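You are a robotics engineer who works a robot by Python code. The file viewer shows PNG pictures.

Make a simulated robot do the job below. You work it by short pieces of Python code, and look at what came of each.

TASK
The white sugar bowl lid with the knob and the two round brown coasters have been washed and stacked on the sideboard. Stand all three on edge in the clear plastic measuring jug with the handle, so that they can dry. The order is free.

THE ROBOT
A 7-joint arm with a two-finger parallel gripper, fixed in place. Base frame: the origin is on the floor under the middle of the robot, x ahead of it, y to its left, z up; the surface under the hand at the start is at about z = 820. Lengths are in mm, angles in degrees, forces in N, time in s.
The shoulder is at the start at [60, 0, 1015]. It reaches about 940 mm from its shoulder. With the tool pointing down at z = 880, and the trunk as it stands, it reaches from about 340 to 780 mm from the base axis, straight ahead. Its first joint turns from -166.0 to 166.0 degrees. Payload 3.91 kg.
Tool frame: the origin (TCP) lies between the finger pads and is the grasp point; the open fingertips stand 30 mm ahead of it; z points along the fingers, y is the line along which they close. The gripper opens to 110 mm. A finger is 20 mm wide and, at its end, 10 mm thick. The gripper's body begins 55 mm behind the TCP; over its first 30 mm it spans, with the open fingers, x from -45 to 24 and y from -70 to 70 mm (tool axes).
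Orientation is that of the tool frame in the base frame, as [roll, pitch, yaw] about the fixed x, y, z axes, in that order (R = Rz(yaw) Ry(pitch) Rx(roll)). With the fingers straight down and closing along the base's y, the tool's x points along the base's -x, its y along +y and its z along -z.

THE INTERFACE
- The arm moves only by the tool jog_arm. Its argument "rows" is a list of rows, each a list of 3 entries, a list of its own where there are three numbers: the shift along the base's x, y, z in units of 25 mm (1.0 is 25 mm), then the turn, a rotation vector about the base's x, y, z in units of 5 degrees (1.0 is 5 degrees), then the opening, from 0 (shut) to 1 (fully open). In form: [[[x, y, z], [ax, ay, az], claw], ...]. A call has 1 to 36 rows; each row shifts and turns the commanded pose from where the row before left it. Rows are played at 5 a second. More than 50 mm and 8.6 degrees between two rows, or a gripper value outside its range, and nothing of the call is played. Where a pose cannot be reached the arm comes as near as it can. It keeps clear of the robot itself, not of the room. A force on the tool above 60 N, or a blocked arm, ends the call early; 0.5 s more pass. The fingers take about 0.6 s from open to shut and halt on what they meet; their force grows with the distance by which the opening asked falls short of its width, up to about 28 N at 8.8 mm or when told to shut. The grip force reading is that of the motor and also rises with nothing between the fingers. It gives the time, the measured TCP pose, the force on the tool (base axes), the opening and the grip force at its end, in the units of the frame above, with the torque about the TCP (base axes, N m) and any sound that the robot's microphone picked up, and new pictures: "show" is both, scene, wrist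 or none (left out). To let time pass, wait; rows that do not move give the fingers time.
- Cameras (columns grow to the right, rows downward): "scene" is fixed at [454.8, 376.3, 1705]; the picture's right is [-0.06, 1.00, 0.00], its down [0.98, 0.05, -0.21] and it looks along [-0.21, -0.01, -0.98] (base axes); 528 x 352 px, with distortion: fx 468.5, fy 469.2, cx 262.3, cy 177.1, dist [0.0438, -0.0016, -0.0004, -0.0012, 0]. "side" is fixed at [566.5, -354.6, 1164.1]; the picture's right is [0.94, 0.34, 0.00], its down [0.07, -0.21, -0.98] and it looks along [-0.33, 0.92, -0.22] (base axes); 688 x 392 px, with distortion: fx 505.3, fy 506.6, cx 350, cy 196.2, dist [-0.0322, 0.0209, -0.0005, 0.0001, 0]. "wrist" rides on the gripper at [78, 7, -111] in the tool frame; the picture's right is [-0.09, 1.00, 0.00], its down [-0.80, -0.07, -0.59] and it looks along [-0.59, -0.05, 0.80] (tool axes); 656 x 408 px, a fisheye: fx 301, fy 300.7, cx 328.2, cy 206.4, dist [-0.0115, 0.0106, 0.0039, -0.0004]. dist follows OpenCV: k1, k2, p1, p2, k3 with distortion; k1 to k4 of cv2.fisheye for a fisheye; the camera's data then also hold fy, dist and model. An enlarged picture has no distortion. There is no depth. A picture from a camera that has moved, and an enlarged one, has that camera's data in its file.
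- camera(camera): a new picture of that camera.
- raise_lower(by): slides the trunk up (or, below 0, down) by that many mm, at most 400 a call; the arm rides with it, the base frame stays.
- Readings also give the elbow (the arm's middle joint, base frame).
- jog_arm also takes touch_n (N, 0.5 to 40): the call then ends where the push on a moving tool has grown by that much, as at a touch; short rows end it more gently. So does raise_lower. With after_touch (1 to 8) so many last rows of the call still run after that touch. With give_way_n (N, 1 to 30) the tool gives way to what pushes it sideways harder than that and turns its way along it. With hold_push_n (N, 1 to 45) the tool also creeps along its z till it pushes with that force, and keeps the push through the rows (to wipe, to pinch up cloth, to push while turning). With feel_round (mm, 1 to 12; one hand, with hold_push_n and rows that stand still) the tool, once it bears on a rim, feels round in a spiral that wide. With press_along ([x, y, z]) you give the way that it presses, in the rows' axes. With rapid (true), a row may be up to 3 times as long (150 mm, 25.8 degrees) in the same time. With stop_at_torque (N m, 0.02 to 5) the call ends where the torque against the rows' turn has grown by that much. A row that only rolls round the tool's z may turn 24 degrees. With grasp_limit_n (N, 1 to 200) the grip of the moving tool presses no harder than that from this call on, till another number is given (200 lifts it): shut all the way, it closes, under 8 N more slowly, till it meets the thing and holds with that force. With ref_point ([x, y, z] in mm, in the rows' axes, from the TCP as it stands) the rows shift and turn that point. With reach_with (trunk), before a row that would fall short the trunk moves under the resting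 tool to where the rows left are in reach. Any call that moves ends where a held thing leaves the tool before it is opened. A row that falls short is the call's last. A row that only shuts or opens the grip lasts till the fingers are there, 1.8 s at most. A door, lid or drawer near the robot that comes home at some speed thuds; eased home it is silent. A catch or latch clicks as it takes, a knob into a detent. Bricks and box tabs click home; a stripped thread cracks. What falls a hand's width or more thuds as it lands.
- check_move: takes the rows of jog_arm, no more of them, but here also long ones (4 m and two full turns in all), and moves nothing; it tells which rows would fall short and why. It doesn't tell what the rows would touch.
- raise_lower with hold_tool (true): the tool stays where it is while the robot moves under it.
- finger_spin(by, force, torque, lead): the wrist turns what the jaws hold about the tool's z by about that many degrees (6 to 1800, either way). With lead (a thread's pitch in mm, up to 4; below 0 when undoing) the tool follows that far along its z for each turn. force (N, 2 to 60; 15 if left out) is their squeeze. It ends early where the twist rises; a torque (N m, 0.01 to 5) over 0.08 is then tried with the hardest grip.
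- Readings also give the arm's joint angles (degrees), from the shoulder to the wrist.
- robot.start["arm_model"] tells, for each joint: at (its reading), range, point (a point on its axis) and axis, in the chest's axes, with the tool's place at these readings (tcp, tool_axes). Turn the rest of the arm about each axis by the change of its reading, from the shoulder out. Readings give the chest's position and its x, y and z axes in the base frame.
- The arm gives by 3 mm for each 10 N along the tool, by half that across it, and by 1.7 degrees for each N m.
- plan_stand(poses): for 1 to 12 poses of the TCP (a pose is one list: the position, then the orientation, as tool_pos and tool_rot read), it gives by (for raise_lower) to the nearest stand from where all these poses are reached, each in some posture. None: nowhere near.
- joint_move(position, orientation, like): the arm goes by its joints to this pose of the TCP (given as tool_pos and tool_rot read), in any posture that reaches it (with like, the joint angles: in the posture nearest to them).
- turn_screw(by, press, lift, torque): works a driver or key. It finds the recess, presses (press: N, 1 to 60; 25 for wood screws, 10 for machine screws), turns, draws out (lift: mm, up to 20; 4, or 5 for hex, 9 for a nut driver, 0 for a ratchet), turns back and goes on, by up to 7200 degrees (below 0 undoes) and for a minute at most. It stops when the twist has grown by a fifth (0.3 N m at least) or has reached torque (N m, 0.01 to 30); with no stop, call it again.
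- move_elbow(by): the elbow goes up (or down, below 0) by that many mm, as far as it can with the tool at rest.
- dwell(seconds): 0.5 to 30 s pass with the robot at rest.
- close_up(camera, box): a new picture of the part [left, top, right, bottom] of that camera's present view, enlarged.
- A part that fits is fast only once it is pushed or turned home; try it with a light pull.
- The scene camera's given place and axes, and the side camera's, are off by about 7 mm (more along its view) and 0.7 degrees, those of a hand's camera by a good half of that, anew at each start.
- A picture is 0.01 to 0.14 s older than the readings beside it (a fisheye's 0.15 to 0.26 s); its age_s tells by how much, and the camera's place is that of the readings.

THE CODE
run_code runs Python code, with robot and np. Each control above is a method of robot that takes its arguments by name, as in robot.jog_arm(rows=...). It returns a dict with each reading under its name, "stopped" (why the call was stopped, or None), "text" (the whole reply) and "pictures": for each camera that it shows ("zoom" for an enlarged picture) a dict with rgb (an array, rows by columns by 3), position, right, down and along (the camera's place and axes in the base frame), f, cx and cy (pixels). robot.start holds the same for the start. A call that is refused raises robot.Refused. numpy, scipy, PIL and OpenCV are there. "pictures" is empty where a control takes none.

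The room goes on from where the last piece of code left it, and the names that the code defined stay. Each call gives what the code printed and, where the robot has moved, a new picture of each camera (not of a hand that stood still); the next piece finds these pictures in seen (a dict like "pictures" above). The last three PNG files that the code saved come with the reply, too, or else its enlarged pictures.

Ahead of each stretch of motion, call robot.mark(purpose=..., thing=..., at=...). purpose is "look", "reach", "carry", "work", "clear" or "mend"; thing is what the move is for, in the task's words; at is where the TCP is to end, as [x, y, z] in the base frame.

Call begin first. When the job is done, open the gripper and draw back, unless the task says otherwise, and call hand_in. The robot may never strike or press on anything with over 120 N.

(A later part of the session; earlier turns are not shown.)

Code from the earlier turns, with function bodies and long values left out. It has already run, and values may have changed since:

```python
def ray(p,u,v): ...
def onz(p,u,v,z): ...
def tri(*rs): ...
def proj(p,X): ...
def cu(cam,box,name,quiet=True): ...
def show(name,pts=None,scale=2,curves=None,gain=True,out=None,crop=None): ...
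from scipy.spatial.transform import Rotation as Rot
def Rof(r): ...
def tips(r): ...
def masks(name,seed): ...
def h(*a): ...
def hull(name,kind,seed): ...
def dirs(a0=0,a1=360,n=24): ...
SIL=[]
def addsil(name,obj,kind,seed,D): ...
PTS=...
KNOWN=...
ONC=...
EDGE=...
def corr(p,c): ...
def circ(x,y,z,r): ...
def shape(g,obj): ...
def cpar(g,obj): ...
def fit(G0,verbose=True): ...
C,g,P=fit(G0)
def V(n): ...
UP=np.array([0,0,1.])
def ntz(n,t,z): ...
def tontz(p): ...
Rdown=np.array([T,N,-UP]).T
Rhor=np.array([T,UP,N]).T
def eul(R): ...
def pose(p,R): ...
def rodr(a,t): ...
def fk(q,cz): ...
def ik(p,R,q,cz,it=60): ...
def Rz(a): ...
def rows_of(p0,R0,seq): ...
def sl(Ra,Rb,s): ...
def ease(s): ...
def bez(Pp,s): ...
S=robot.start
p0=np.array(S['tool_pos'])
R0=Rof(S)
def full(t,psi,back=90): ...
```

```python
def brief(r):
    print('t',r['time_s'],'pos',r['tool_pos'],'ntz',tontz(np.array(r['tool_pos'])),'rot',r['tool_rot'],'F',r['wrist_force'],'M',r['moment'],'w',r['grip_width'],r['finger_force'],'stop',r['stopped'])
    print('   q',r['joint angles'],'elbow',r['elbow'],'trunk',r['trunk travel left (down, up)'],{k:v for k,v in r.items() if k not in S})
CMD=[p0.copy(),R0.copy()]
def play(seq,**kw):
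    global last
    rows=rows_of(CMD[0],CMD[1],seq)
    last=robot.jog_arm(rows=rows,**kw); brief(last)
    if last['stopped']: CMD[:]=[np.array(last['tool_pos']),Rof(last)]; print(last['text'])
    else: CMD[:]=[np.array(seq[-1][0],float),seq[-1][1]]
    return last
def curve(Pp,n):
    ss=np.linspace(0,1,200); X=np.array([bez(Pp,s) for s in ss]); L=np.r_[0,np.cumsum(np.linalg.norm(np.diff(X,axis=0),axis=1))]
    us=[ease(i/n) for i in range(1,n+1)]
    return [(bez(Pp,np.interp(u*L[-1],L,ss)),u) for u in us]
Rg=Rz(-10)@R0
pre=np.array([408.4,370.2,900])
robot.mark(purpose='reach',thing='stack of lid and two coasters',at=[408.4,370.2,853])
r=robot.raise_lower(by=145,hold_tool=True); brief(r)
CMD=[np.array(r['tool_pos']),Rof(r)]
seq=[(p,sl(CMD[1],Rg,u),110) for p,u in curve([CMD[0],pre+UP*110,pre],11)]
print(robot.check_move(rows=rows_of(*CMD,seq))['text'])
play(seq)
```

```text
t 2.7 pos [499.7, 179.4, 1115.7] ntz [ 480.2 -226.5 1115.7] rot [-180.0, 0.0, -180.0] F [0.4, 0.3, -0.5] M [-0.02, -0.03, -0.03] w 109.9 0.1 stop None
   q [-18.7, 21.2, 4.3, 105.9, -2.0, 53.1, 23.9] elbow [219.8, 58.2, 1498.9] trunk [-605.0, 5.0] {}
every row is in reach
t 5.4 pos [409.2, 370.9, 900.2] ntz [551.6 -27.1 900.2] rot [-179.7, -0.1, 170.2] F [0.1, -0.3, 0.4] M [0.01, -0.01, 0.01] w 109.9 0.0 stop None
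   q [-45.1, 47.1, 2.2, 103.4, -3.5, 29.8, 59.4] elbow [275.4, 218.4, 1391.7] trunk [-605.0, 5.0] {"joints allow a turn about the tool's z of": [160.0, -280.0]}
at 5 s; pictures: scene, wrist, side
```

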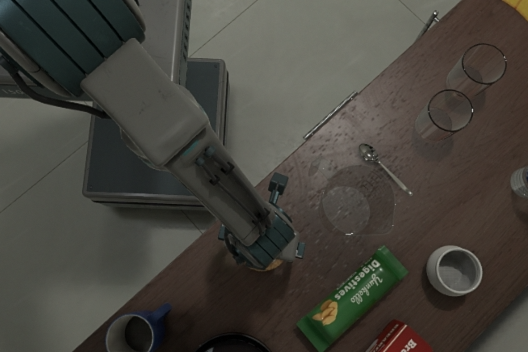

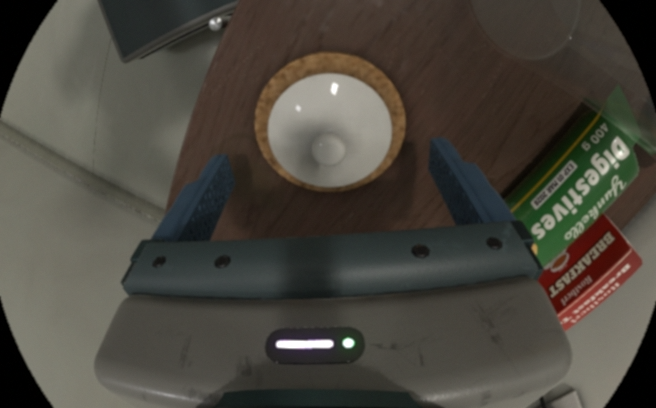

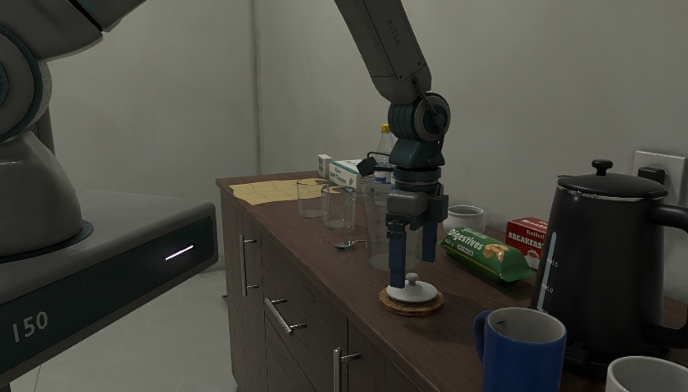

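```python
r1=last; T1=tips(r1)
cu('wrist',[235,30,425,220],'w_stack1'); show('w_stack1',scale=2,curves=[proj(V('w_stack1'),shape(g,'co'))[::4]])
cu('wrist',[455,0,656,200],'w_bis1'); show('w_bis1',scale=2,pts=proj(V('w_bis1'),np.array(list(P.values()))),curves=[proj(V('w_bis1'),circ(*cpar(g,'jfl')))[::4]])
cu('side',[365,245,465,325],'d_stack1'); show('d_stack1',proj(V('d_stack1'),T1),scale=2)
```

```text
at 5 s; pictures: w_stack1.png, w_bis1.png, d_stack1.png
```

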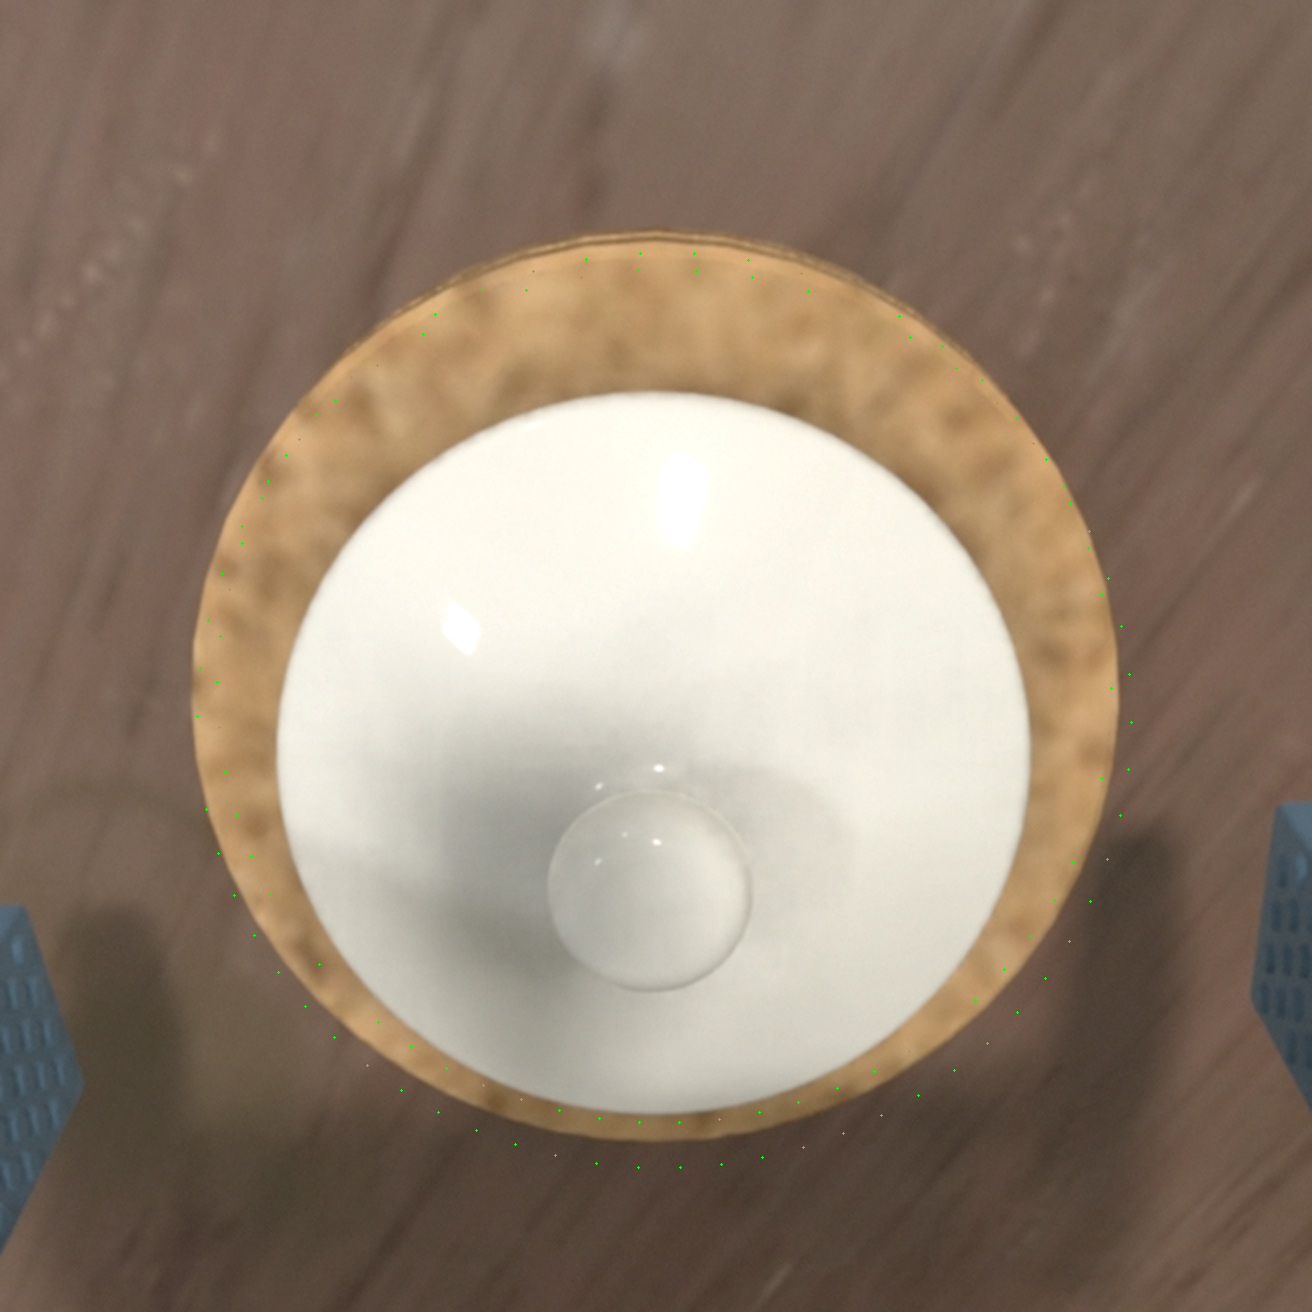

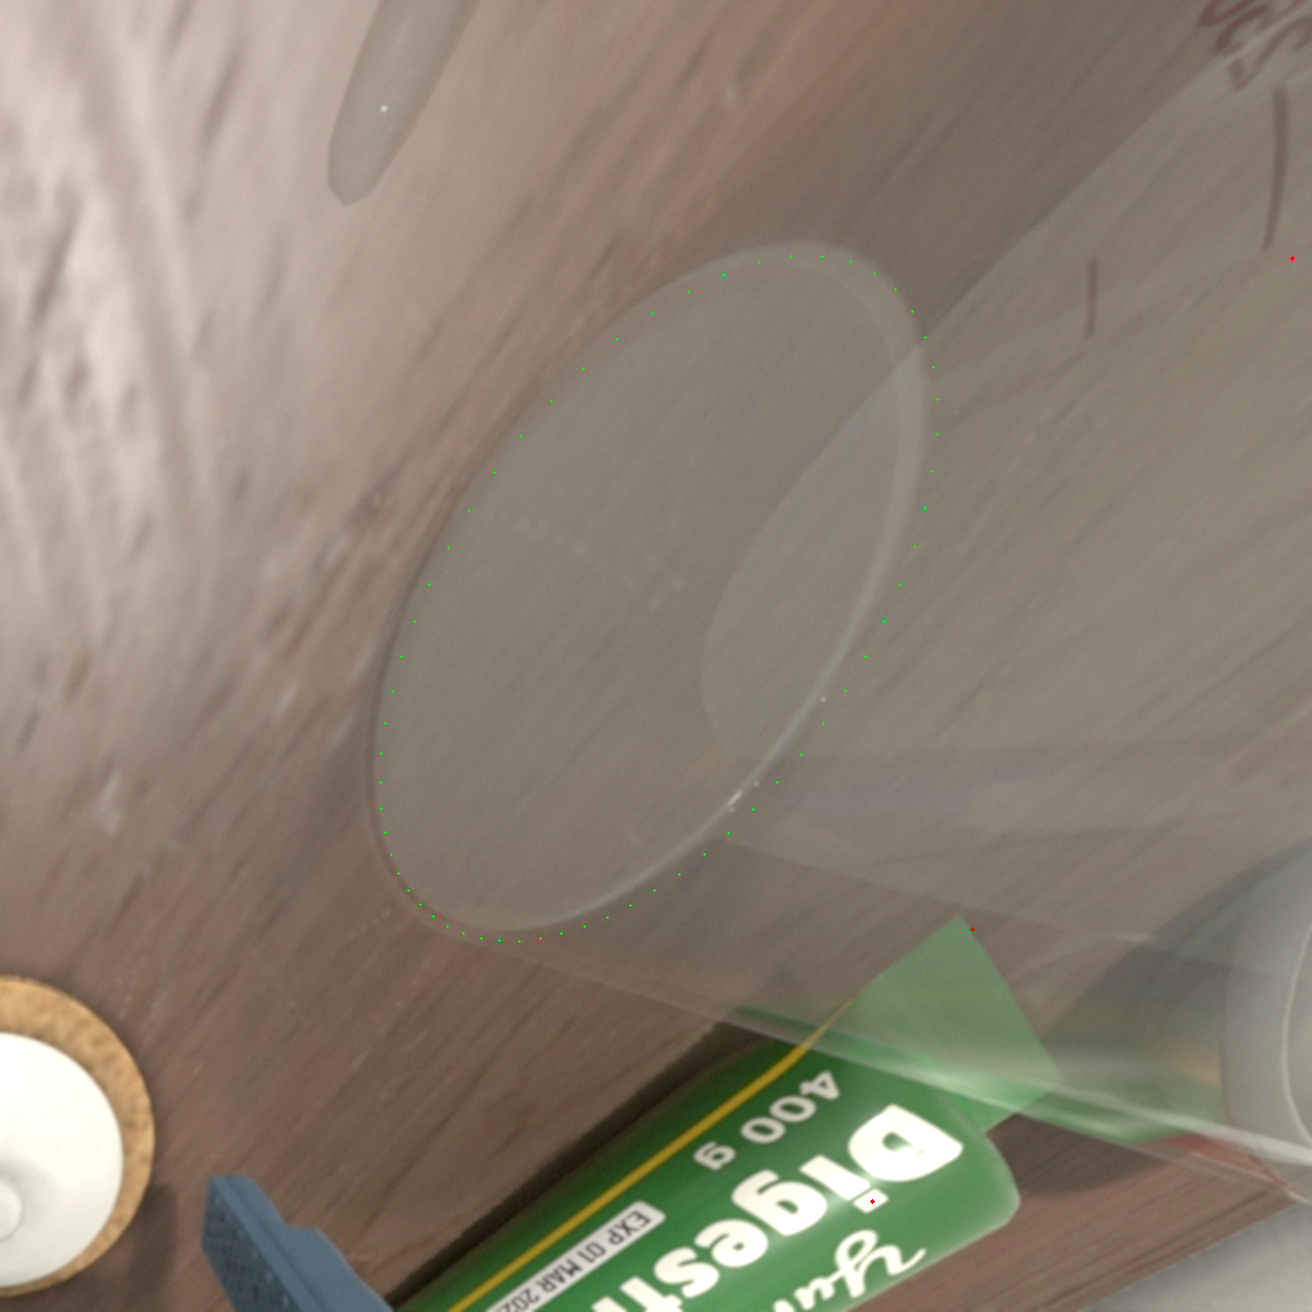

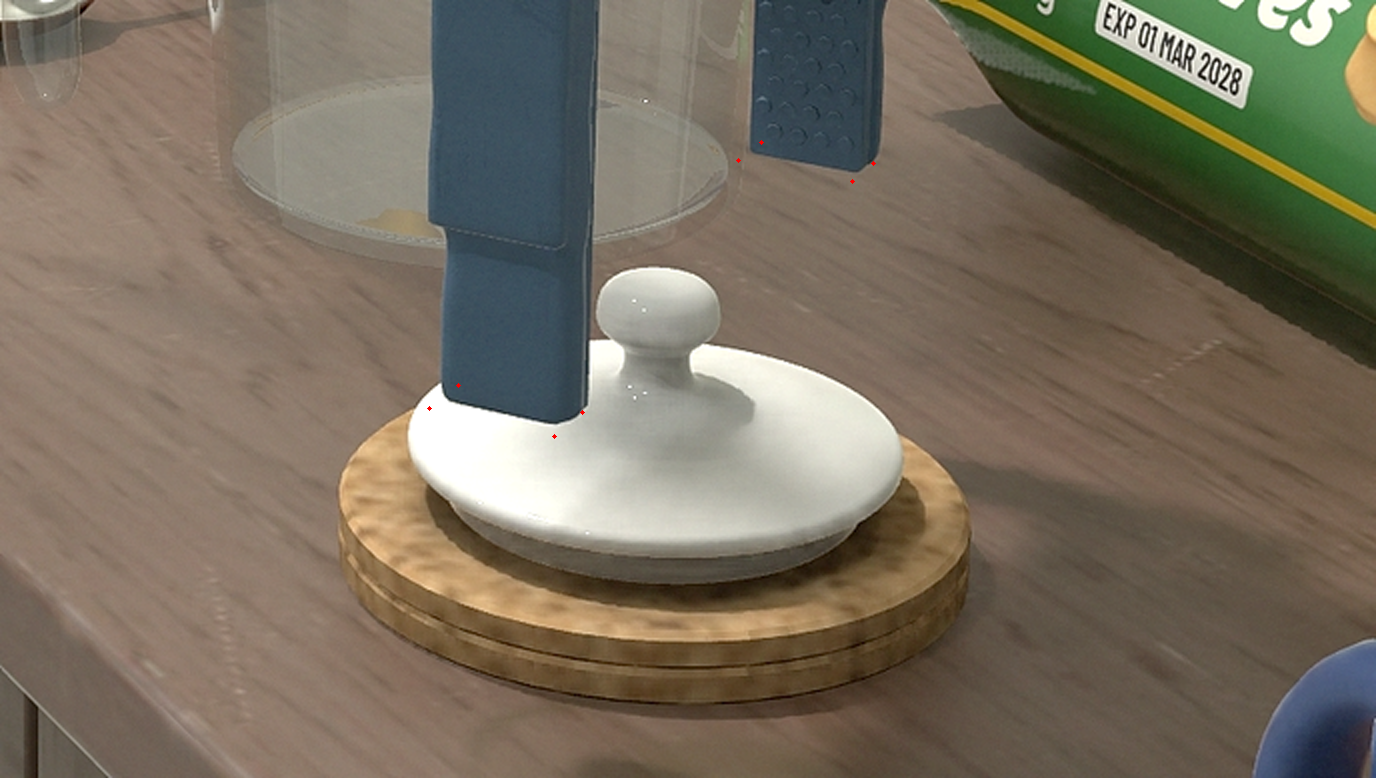

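```python
def edgeline(g,dz=-1):
    a=np.radians(g['ea']); n_=np.array([np.cos(a),np.sin(a),0]); t_=np.array([-np.sin(a),np.cos(a),0])
    return np.array([n_*g['ed']+t_*t+UP*(g['zt']+dz) for t in np.arange(-300,300,5)])
cu('wrist',[110,0,310,210],'w_edge1'); show('w_edge1',scale=2,pts=proj(V('w_edge1'),P['handle']),curves=[proj(V('w_edge1'),edgeline(g))])
show('d_stack',scale=3,crop=(140,80,520,340),curves=[proj(V('d_stack'),shape(g,'co'))[::3]])
```

```text
at 5 s; pictures: w_edge1.png, d_stack.png
```

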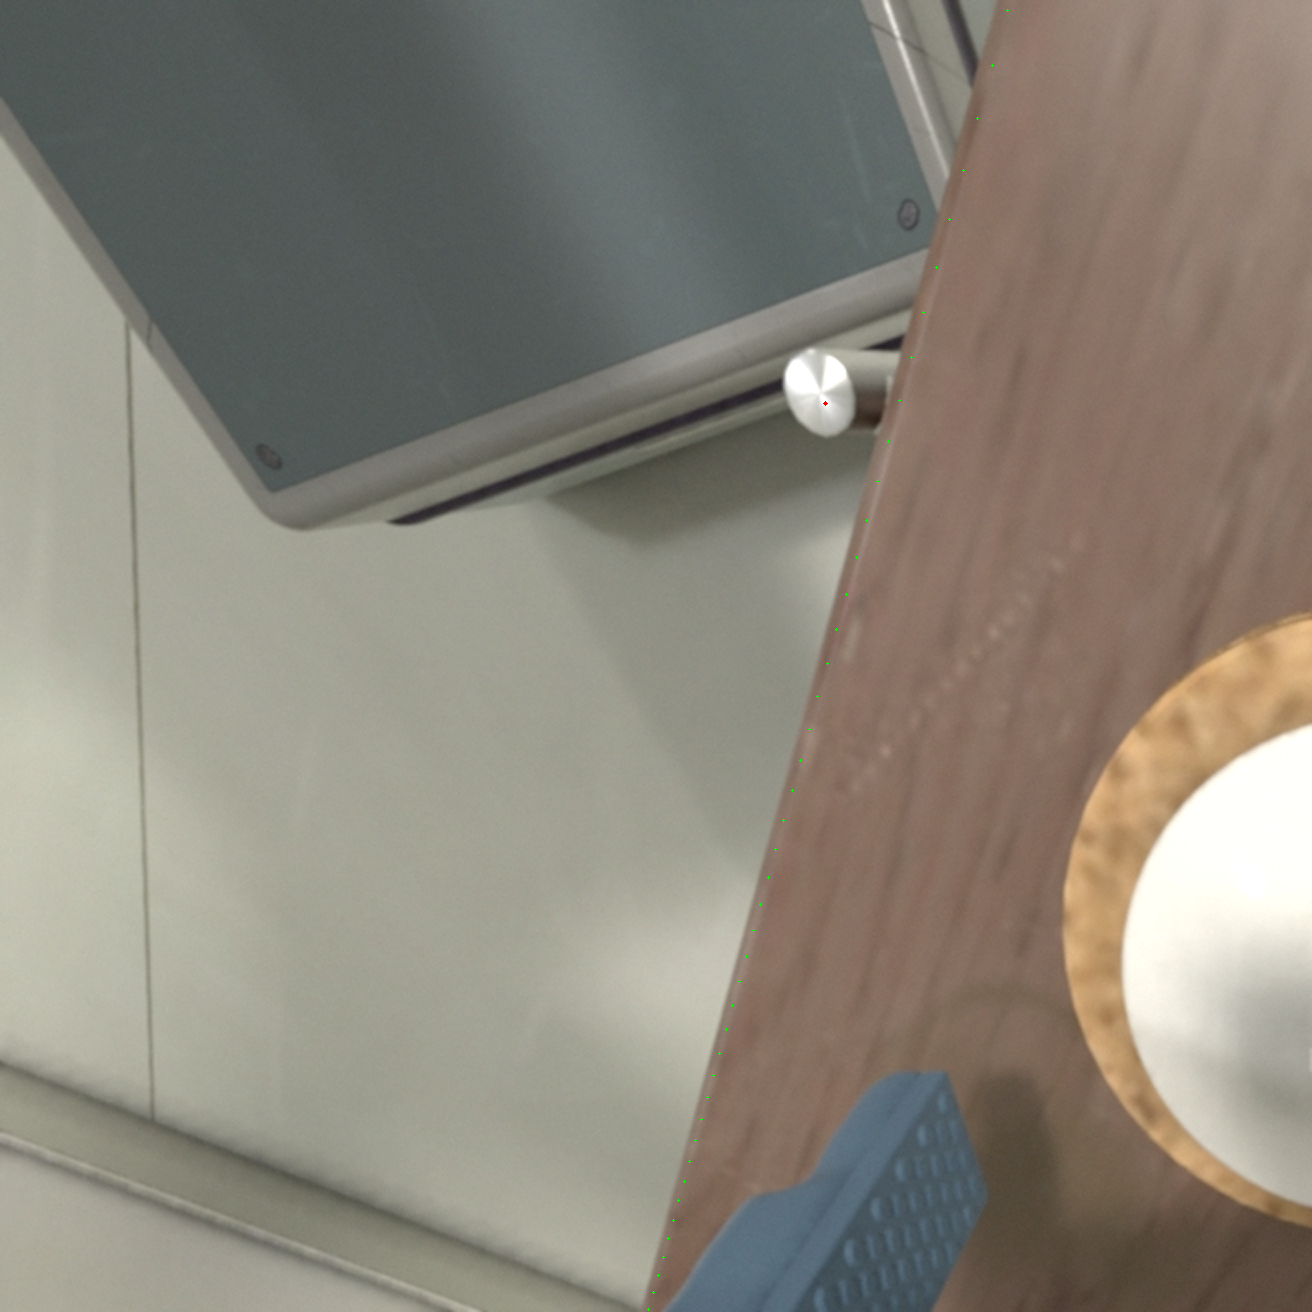

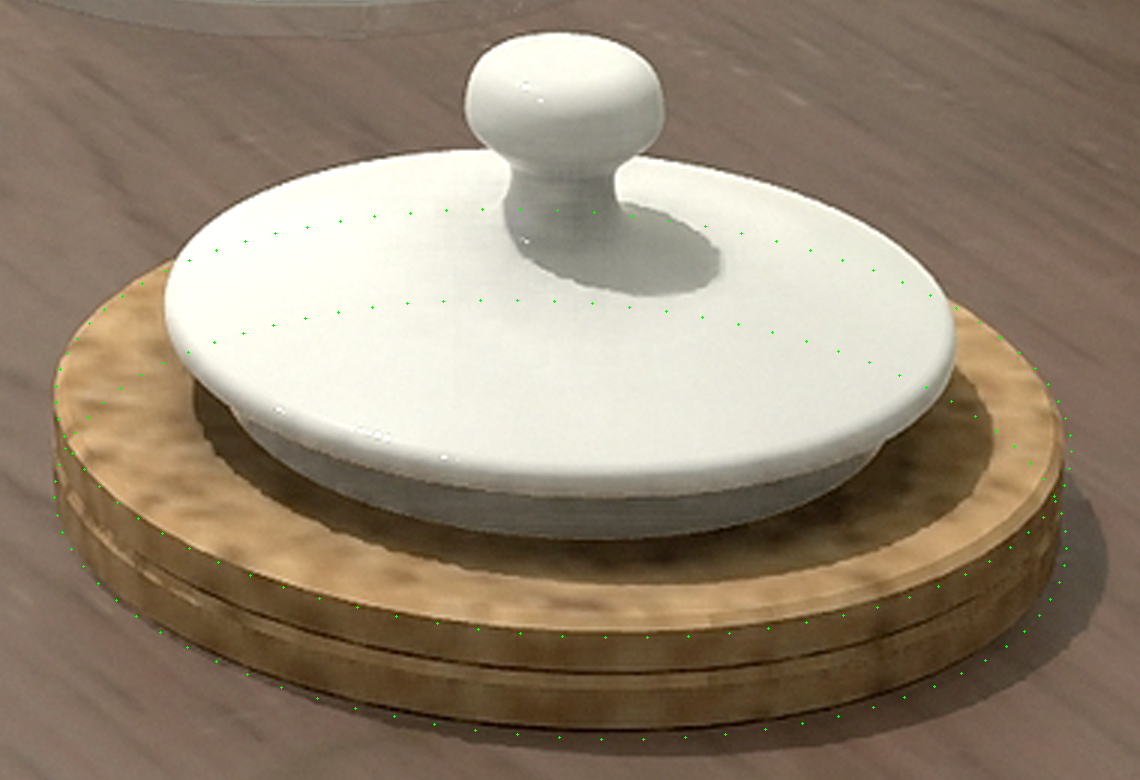

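```python
addsil('w_stack1','co','c',(328,150),dirs()); addsil('w_stack1','lid','l',(250,400),dirs())
# drop shadowed directions of the far views
for i,(n,o,D,s) in enumerate(SIL):
    if n=='s_stack' and o=='co':
        k=~(D@np.array([-.4,.9])>0.3); SIL[i]=(n,o,D[k],s[k])
    if n=='d_stack' and o=='co':
        H=np.array([(140+u/3-.33,80+v/3-.33) for u,v in [(52,395),(53,480),(1063,440),(1059,530),(600,731),(400,711),(200,650),(100,582),(800,716),(950,667),(1030,600),(62,350),(1050,390),(70,540),(500,725),(700,728)]])
        SIL[i]=(n,o,D,(H@D.T).max(0))
PTS['knob'].append(('w_stack1',h((650,891))[0])); PTS['handle'].append(('w_edge1',h((819,391))[0]))
PTS['bisA'].append(('w_bis1',h((959,914))[0])); PTS['m250'].append(('w_bis1',h((1267,250))[0])); PTS.pop('idot')
ONC.append(('w_bis1','jfl',h((800,241),(928,420),(505,932),(374,760),(700,268),(600,347),(500,455),(420,590),(900,560),(822,705),(735,808),(620,897),(890,277),(410,890))))
EDGE.append(('w_edge1',h((1001,0),(932,245),(880,435),(790,775),(700,1105),(645,1305))))
KNOWN+=[('d_stack1',T1[2],h((566,426))[0],1.5),('d_stack1',T1[3],h((441,398))[0],1.5),('d_stack1',T1[4],h((864,173))[0],1.),('d_stack1',T1[5],h((750,153))[0],1.)]
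C,g,P=fit(g)
print(tontz(np.array([g['cx'],g['cy'],g['zt']])))
show('w_stack1',scale=1,curves=[proj(V('w_stack1'),shape(g,'co'))[::4],proj(V('w_stack1'),shape(g,'lid'))[480:720:4]])
```

```text
{'prior scene': 1.24, 'prior side': 1.33, 'prior wrist': 1.4, 's_stackco': 0.43, 's_stacklid': 0.46, 'd_stackco': 0.7, 'd_stacklid': 0.96, 'w_stack0co': 0.85, 'w_stack0lid': 0.88, 'w_stack1co': 0.56, 'w_stack1lid': 6.22, 'bisA': 1.15, 'bisB': 0.42, 'nut': 0.52, 'stem': 0.53, 'tea': 0.36, 'handle': 0.43, 'knob': 0.74, 'm250': 1.97, 'm500': 0.85, 'm1000': 0.1, 'knw_fl': 1.74, 'knw_fr': 1.08, 'knd_f': 0.74, 'kns_fing0': 0.79, 'knd_stack1': 1.14, 's_jugjrim': 0.44, 'd_jtopjrim': 0.87, 'w_bis0jrim': 0.56, 's_jugjfl': 0.43, 'd_jbotjfl': 0.87, 'w_bis0jfl': 0.63, 'w_bis1jfl': 0.82, 'edges_edge': 0.42, 'edgew_edge0': 0.25, 'edgew_bis0': 0.49, 'edged_edge': 0.34, 'edgew_edge1': 0.39, 'misc': 0.39}
{'scene': array([  2.1,   1. , -15.4,  -0.6,  -0.3,   0.6]), 'side': array([ 6. , -2.2, 12.7, -0.7, -0.7, -0. ]), 'wrist': array([ 0.8,  4.5,  0. , -0.2, -0.5, -0.6])}
{'zt': (820.3, 0.3), 'cx': (406.2, 0.2), 'cy': (369.8, 0.3), 'rc': (49.8, 0.1), 'tc': (10.9, 0.5), 'lx': (405.8, 0.2), 'ly': (369.8, 0.3), 'rl': (39.1, 0.1), 'hl': (10.5, 0.4), 'jx': (335.2, 0.3), 'jy': (524.8, 0.5), 'jr1': (59.8, 0.2), 'jh': (144.6, 0.4), 'jr0': (47.6, 0.2), 'jf': (3.6, 0.4), 'ea': (45.3, 0.1), 'ed': (456.6, 0.3)}
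{'bisA': array([397.4, 592.5, 847.6]), 'bisB': array([544.4, 436.1, 848. ]), 'nut': array([531.1, 462.5, 868.3]), 'stem': array([541. , 480.6, 884.2]), 'tea': array([532.6, 616.6, 896.9]), 'handle': array([311.5, 296.2, 762.4]), 'knob': array([405.9, 370. , 862.9]), 'm250': array([314. , 572.2, 856.9]), 'm500': array([312.9, 575.2, 887. ]), 'm1000': array([311.7, 578.1, 941.4])}
[548.7 -25.7 820.3]
at 5 s; pictures: w_stack1.png
```

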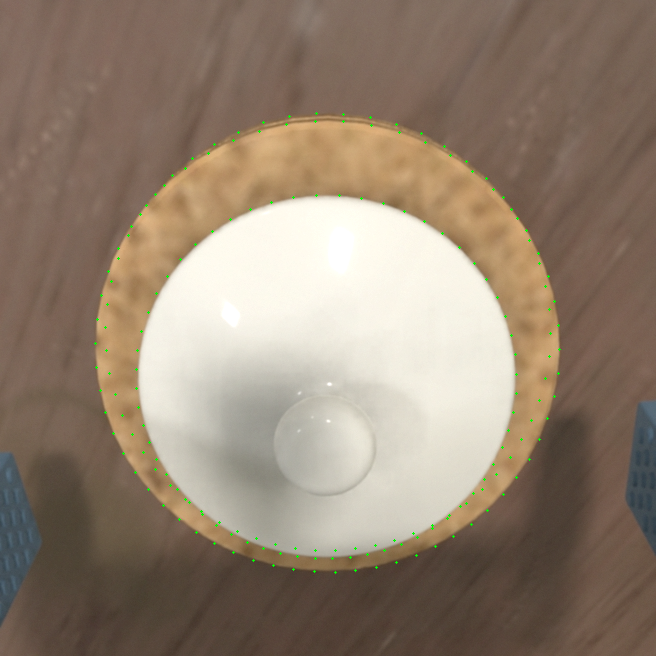

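```python
def sync(): CMD[:]=[np.array(last['tool_pos']),Rof(last)]
sync()
tgt=np.array([406.2,369.8,851.6])
seq=[(p,sl(CMD[1],Rg,u),110) for p,u in curve([CMD[0],tgt+UP*35,tgt],6)]
r=play(seq)
if not r['stopped'] and abs(r['wrist_force'][2])<3 and np.linalg.norm(np.array(r['tool_pos'])-tgt)<1.8:
    play([(tgt,Rg,100),(tgt,Rg,94),(tgt,Rg,94)])
cu('side',[365,255,465,330],'d_g'); show('d_g',proj(V('d_g'),tips(last)))
```

```text
t 6.8 pos [405.8, 369.9, 851.6] ntz [548.5 -25.4 851.6] rot [179.8, -0.1, 169.8] F [0.9, 0.0, 0.1] M [0.02, -0.01, -0.01] w 109.9 0.1 stop None
   q [-45.3, 52.7, 2.0, 102.8, -3.2, 24.4, 59.7] elbow [288.9, 228.2, 1360.0] trunk [-605.0, 5.0] {"joints allow a turn about the tool's z of": [170.0, -280.0]}
t 8.0 pos [405.3, 368.6, 851.5] ntz [547.2 -26.  851.5] rot [179.7, -0.1, 169.6] F [-0.4, -0.8, 1.6] M [0.0, -0.02, -0.01] w 98.9 15.7 stop None
   q [-45.2, 52.7, 2.0, 102.9, -3.2, 24.3, 59.6] elbow [288.9, 228.2, 1360.0] trunk [-605.0, 5.0] {'mean force': [-0.16, 0.02, 0.33], "joints allow a turn about the tool's z of": [170.0, -280.0]}
at 8 s; pictures: scene, wrist, side, d_g.png
```

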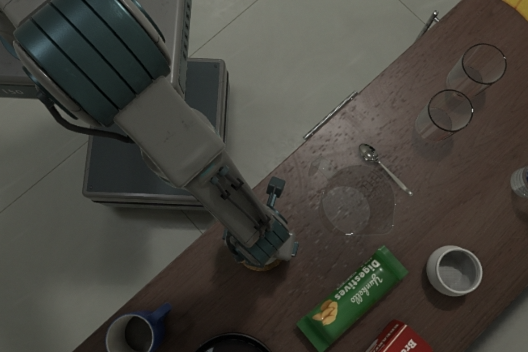

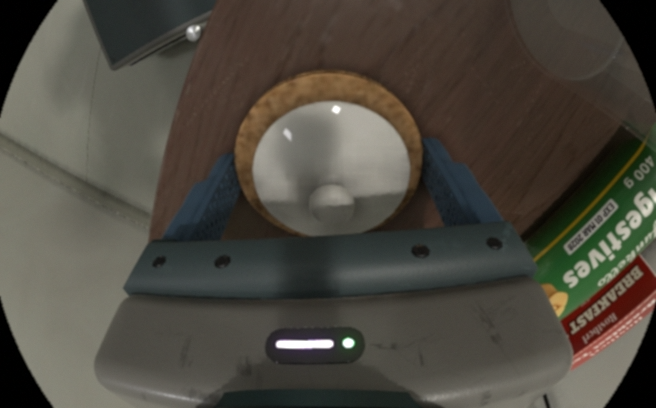

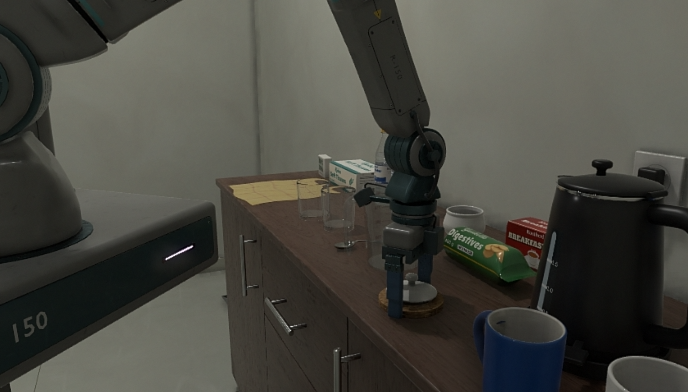

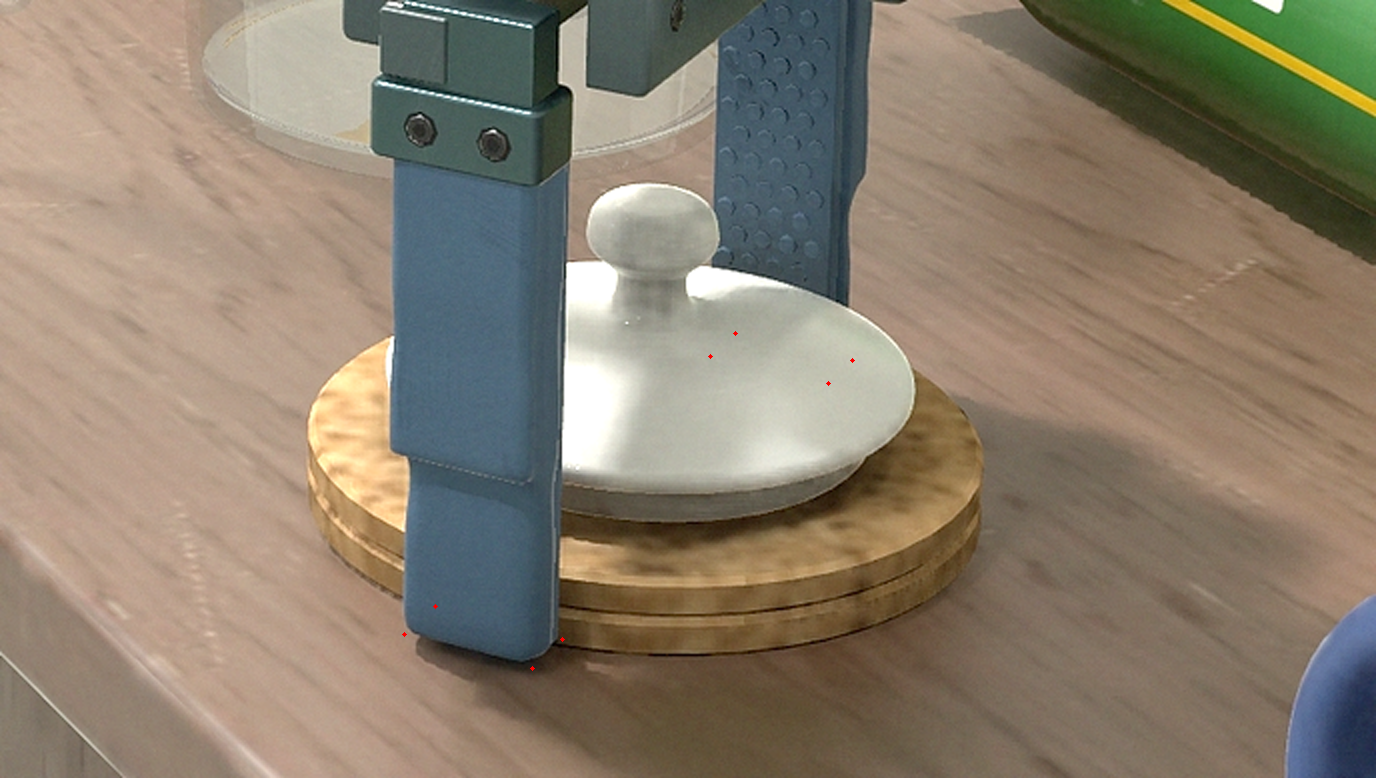

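```python
CMD=[np.array([405.4,369.0,851.5]),Rot.from_euler('xyz',[179.7,0.0,169.7],degrees=True).as_matrix()]
PSI=15; Rd=Rz(PSI)@Rdown; Rh=Rz(PSI)@Rhor; A=Rh[:,2]
B=ntz(471.6,-110,851.4)
robot.mark(purpose='carry',thing='stack of lid and two coasters',at=[float(a) for a in B])
a0=CMD[0].copy(); Ra=CMD[1].copy(); n=13
seq=[]
for i in range(1,n+1):
    u=ease((i-1)/(n-3)); hz=7*min(ease(i/3),ease((n-i)/4))
    seq.append((a0+(B-a0)*u+UP*hz,sl(Ra,Rd,u),94))
r=play(seq)
cu('side',[405,285,515,365],'d_b'); show('d_b',proj(V('d_b'),tips(last)),curves=[proj(V('d_b'),edgeline(g))])
cu('wrist',[200,0,450,250],'w_b'); show('w_b',curves=[proj(V('w_b'),edgeline(g)),proj(V('w_b'),circ(B[0],B[1],g['zt']+g['tc']-.4,g['rc']))[::4]])
```

```text
t 10.2 pos [410.9, 265.0, 858.7] ntz [ 477.9 -103.2  858.7] rot [179.9, 0.2, 151.9] F [0.1, -0.3, -0.3] M [0.03, -0.03, 0.02] w 94.5 0.0 stop stopped in row 10: the held thing left the tool; the commanded pose is now the measured one
   q [-38.0, 47.4, -1.0, 116.5, 2.3, 15.9, 63.2] elbow [298.5, 184.0, 1388.7] trunk [-605.0, 5.0] {"joints allow a turn about the tool's z of": [170.0, -300.0], 'stopped in row 10': 'the held thing left the tool; the commanded pose is now the measured one'}
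time_s: 10.2
tool_pos: [410.9, 265.0, 858.7]
tool_rot: [179.9, 0.2, 151.9]
wrist_force: [0.1, -0.3, -0.3]
moment: [0.03, -0.03, 0.02]
grip_width: 94.5
finger_force: 0.0
joint angles: [-38.0, 47.4, -1.0, 116.5, 2.3, 15.9, 63.2]
elbow: [298.5, 184.0, 1388.7]
joints allow a turn about the tool's z of: [170.0, -300.0]
trunk travel left (down, up): [-605.0, 5.0]
chest position: [0.5, -0.5, 1159.3]
chest axes: [[1.0, -0.0001, -0.0002], [0.0001, 1.0, 0.0001], [0.0002, -0.0001, 1.0]]
stopped in row 10: the held thing left the tool; the commanded pose is now the measured one
at 10 s; pictures: scene, wrist, side, d_b.png, w_b.png
```

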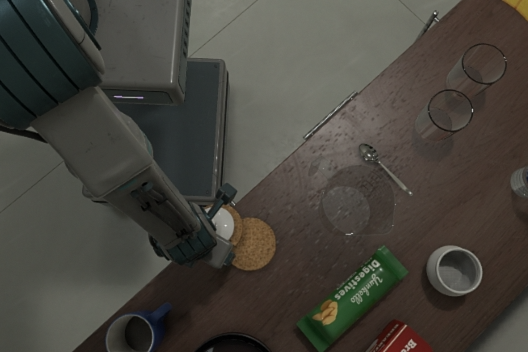

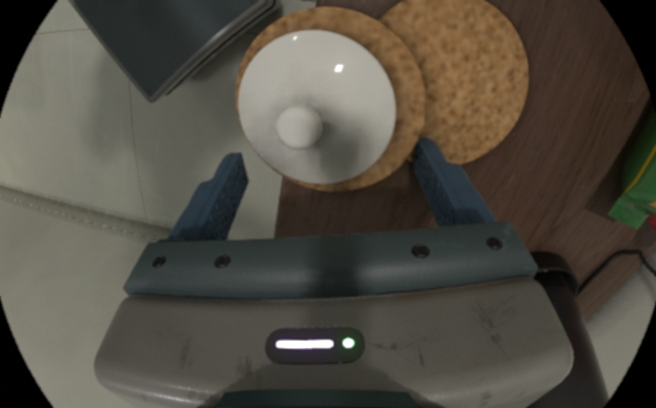

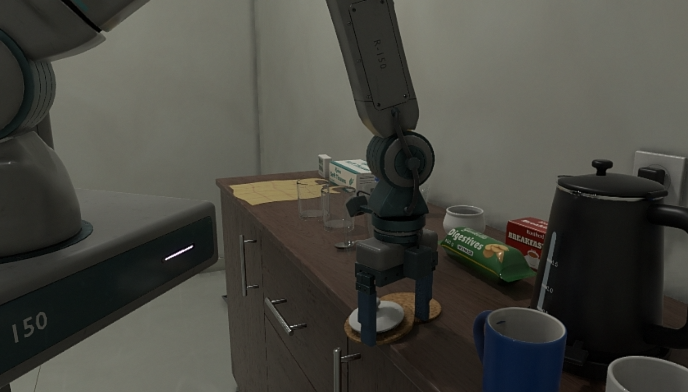

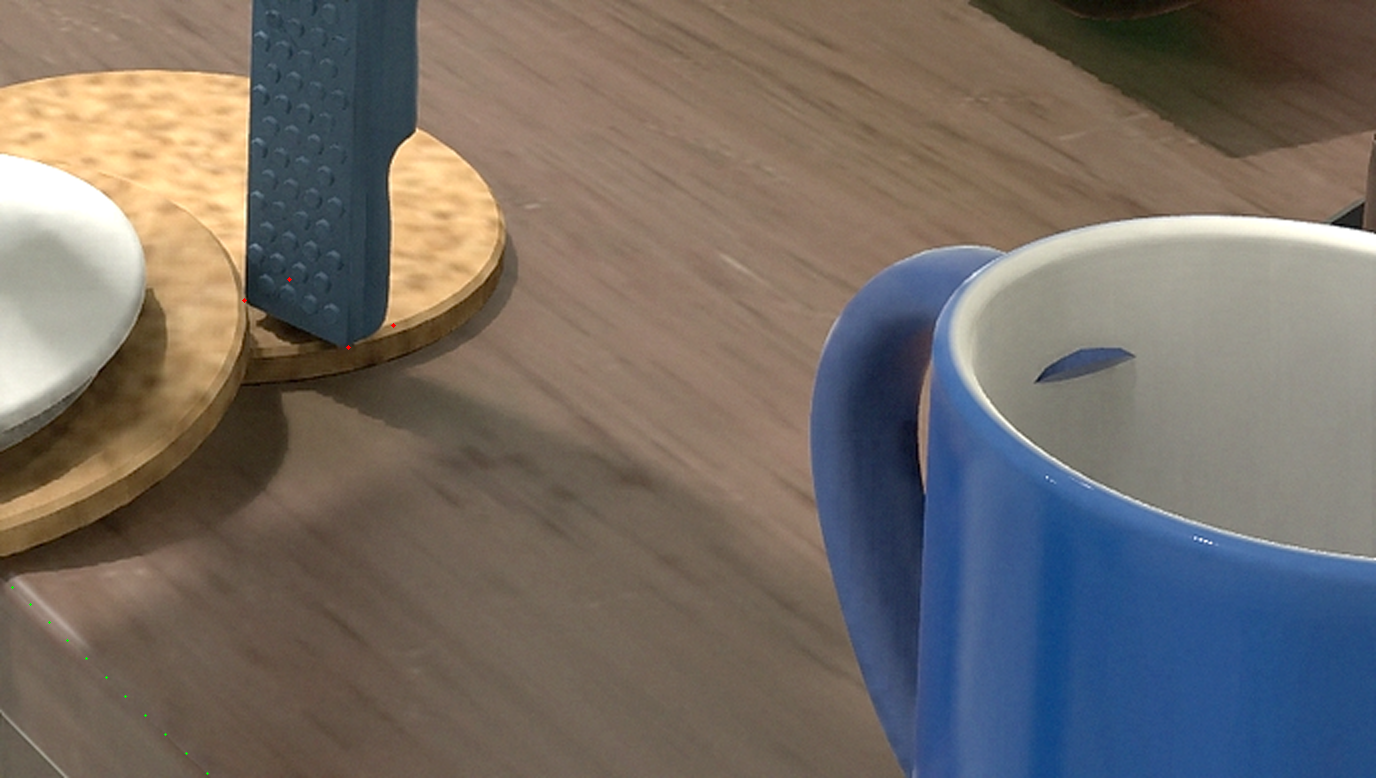

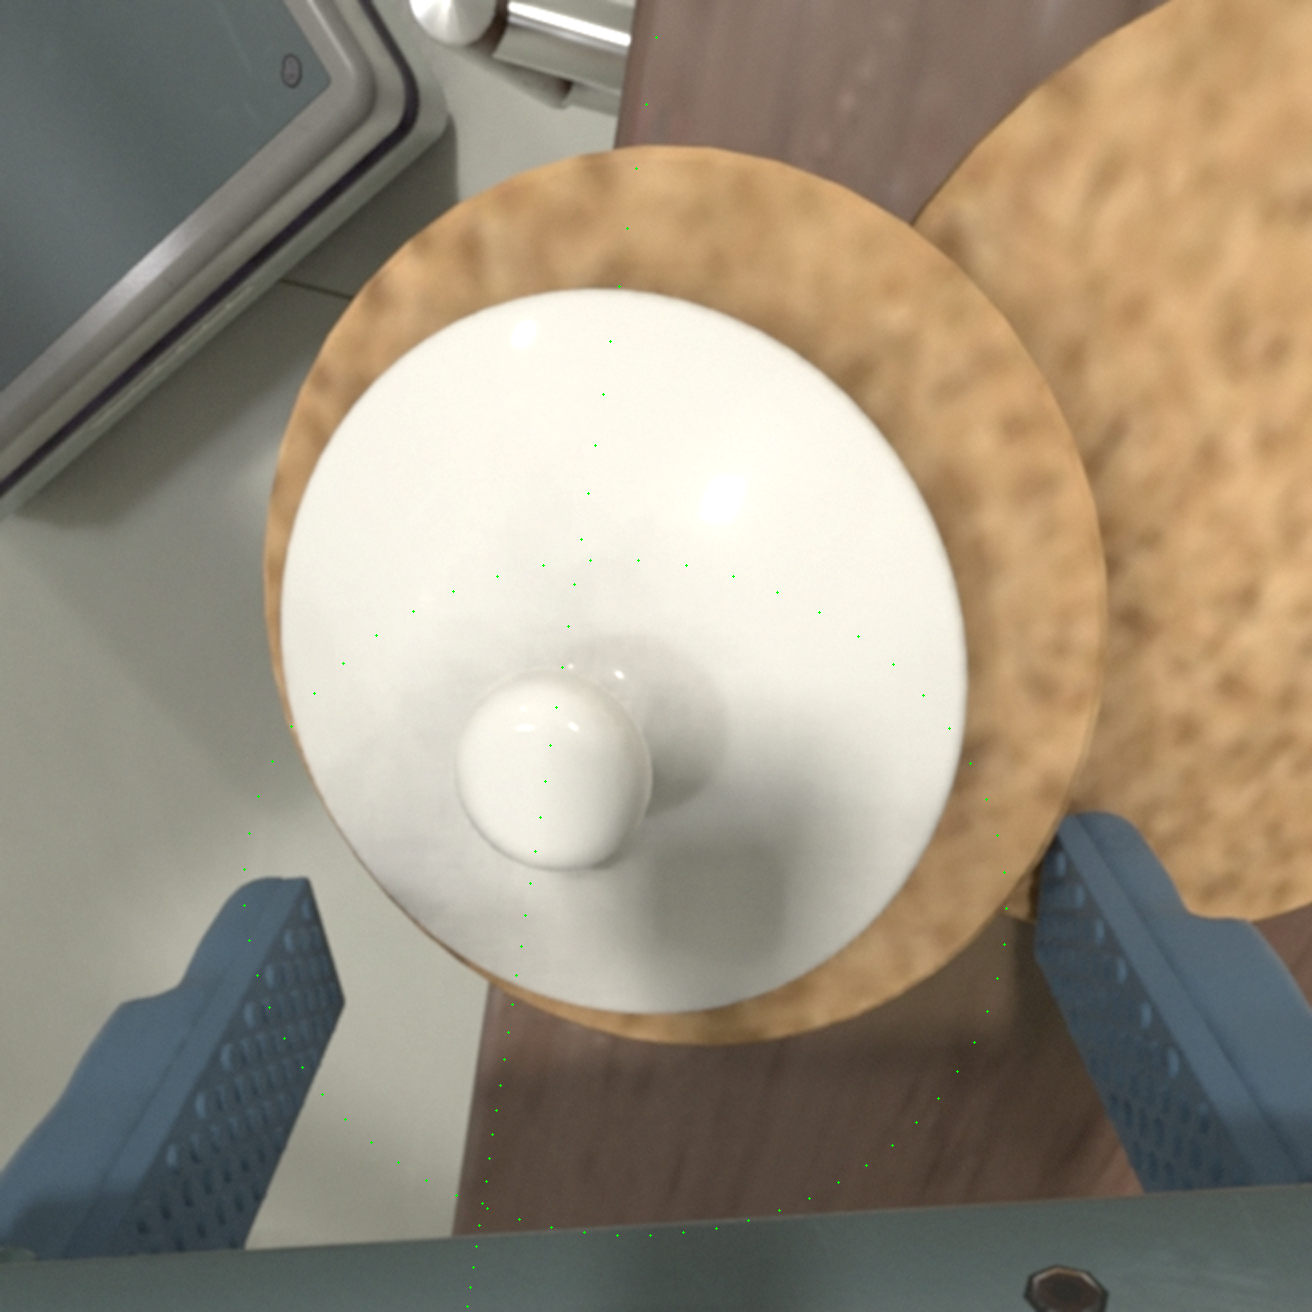

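```python
cu('side',[335,280,450,355],'d_c'); show('d_c',proj(V('d_c'),tips(last)),curves=[proj(V('d_c'),edgeline(g))])
cu('wrist',[230,0,545,215],'w_c'); show('w_c',curves=[proj(V('w_c'),edgeline(g))])
cu('scene',[185,180,305,280],'s_c'); show('s_c',curves=[proj(V('s_c'),edgeline(g))])
```

```text
at 10 s; pictures: d_c.png, w_c.png, s_c.png
```

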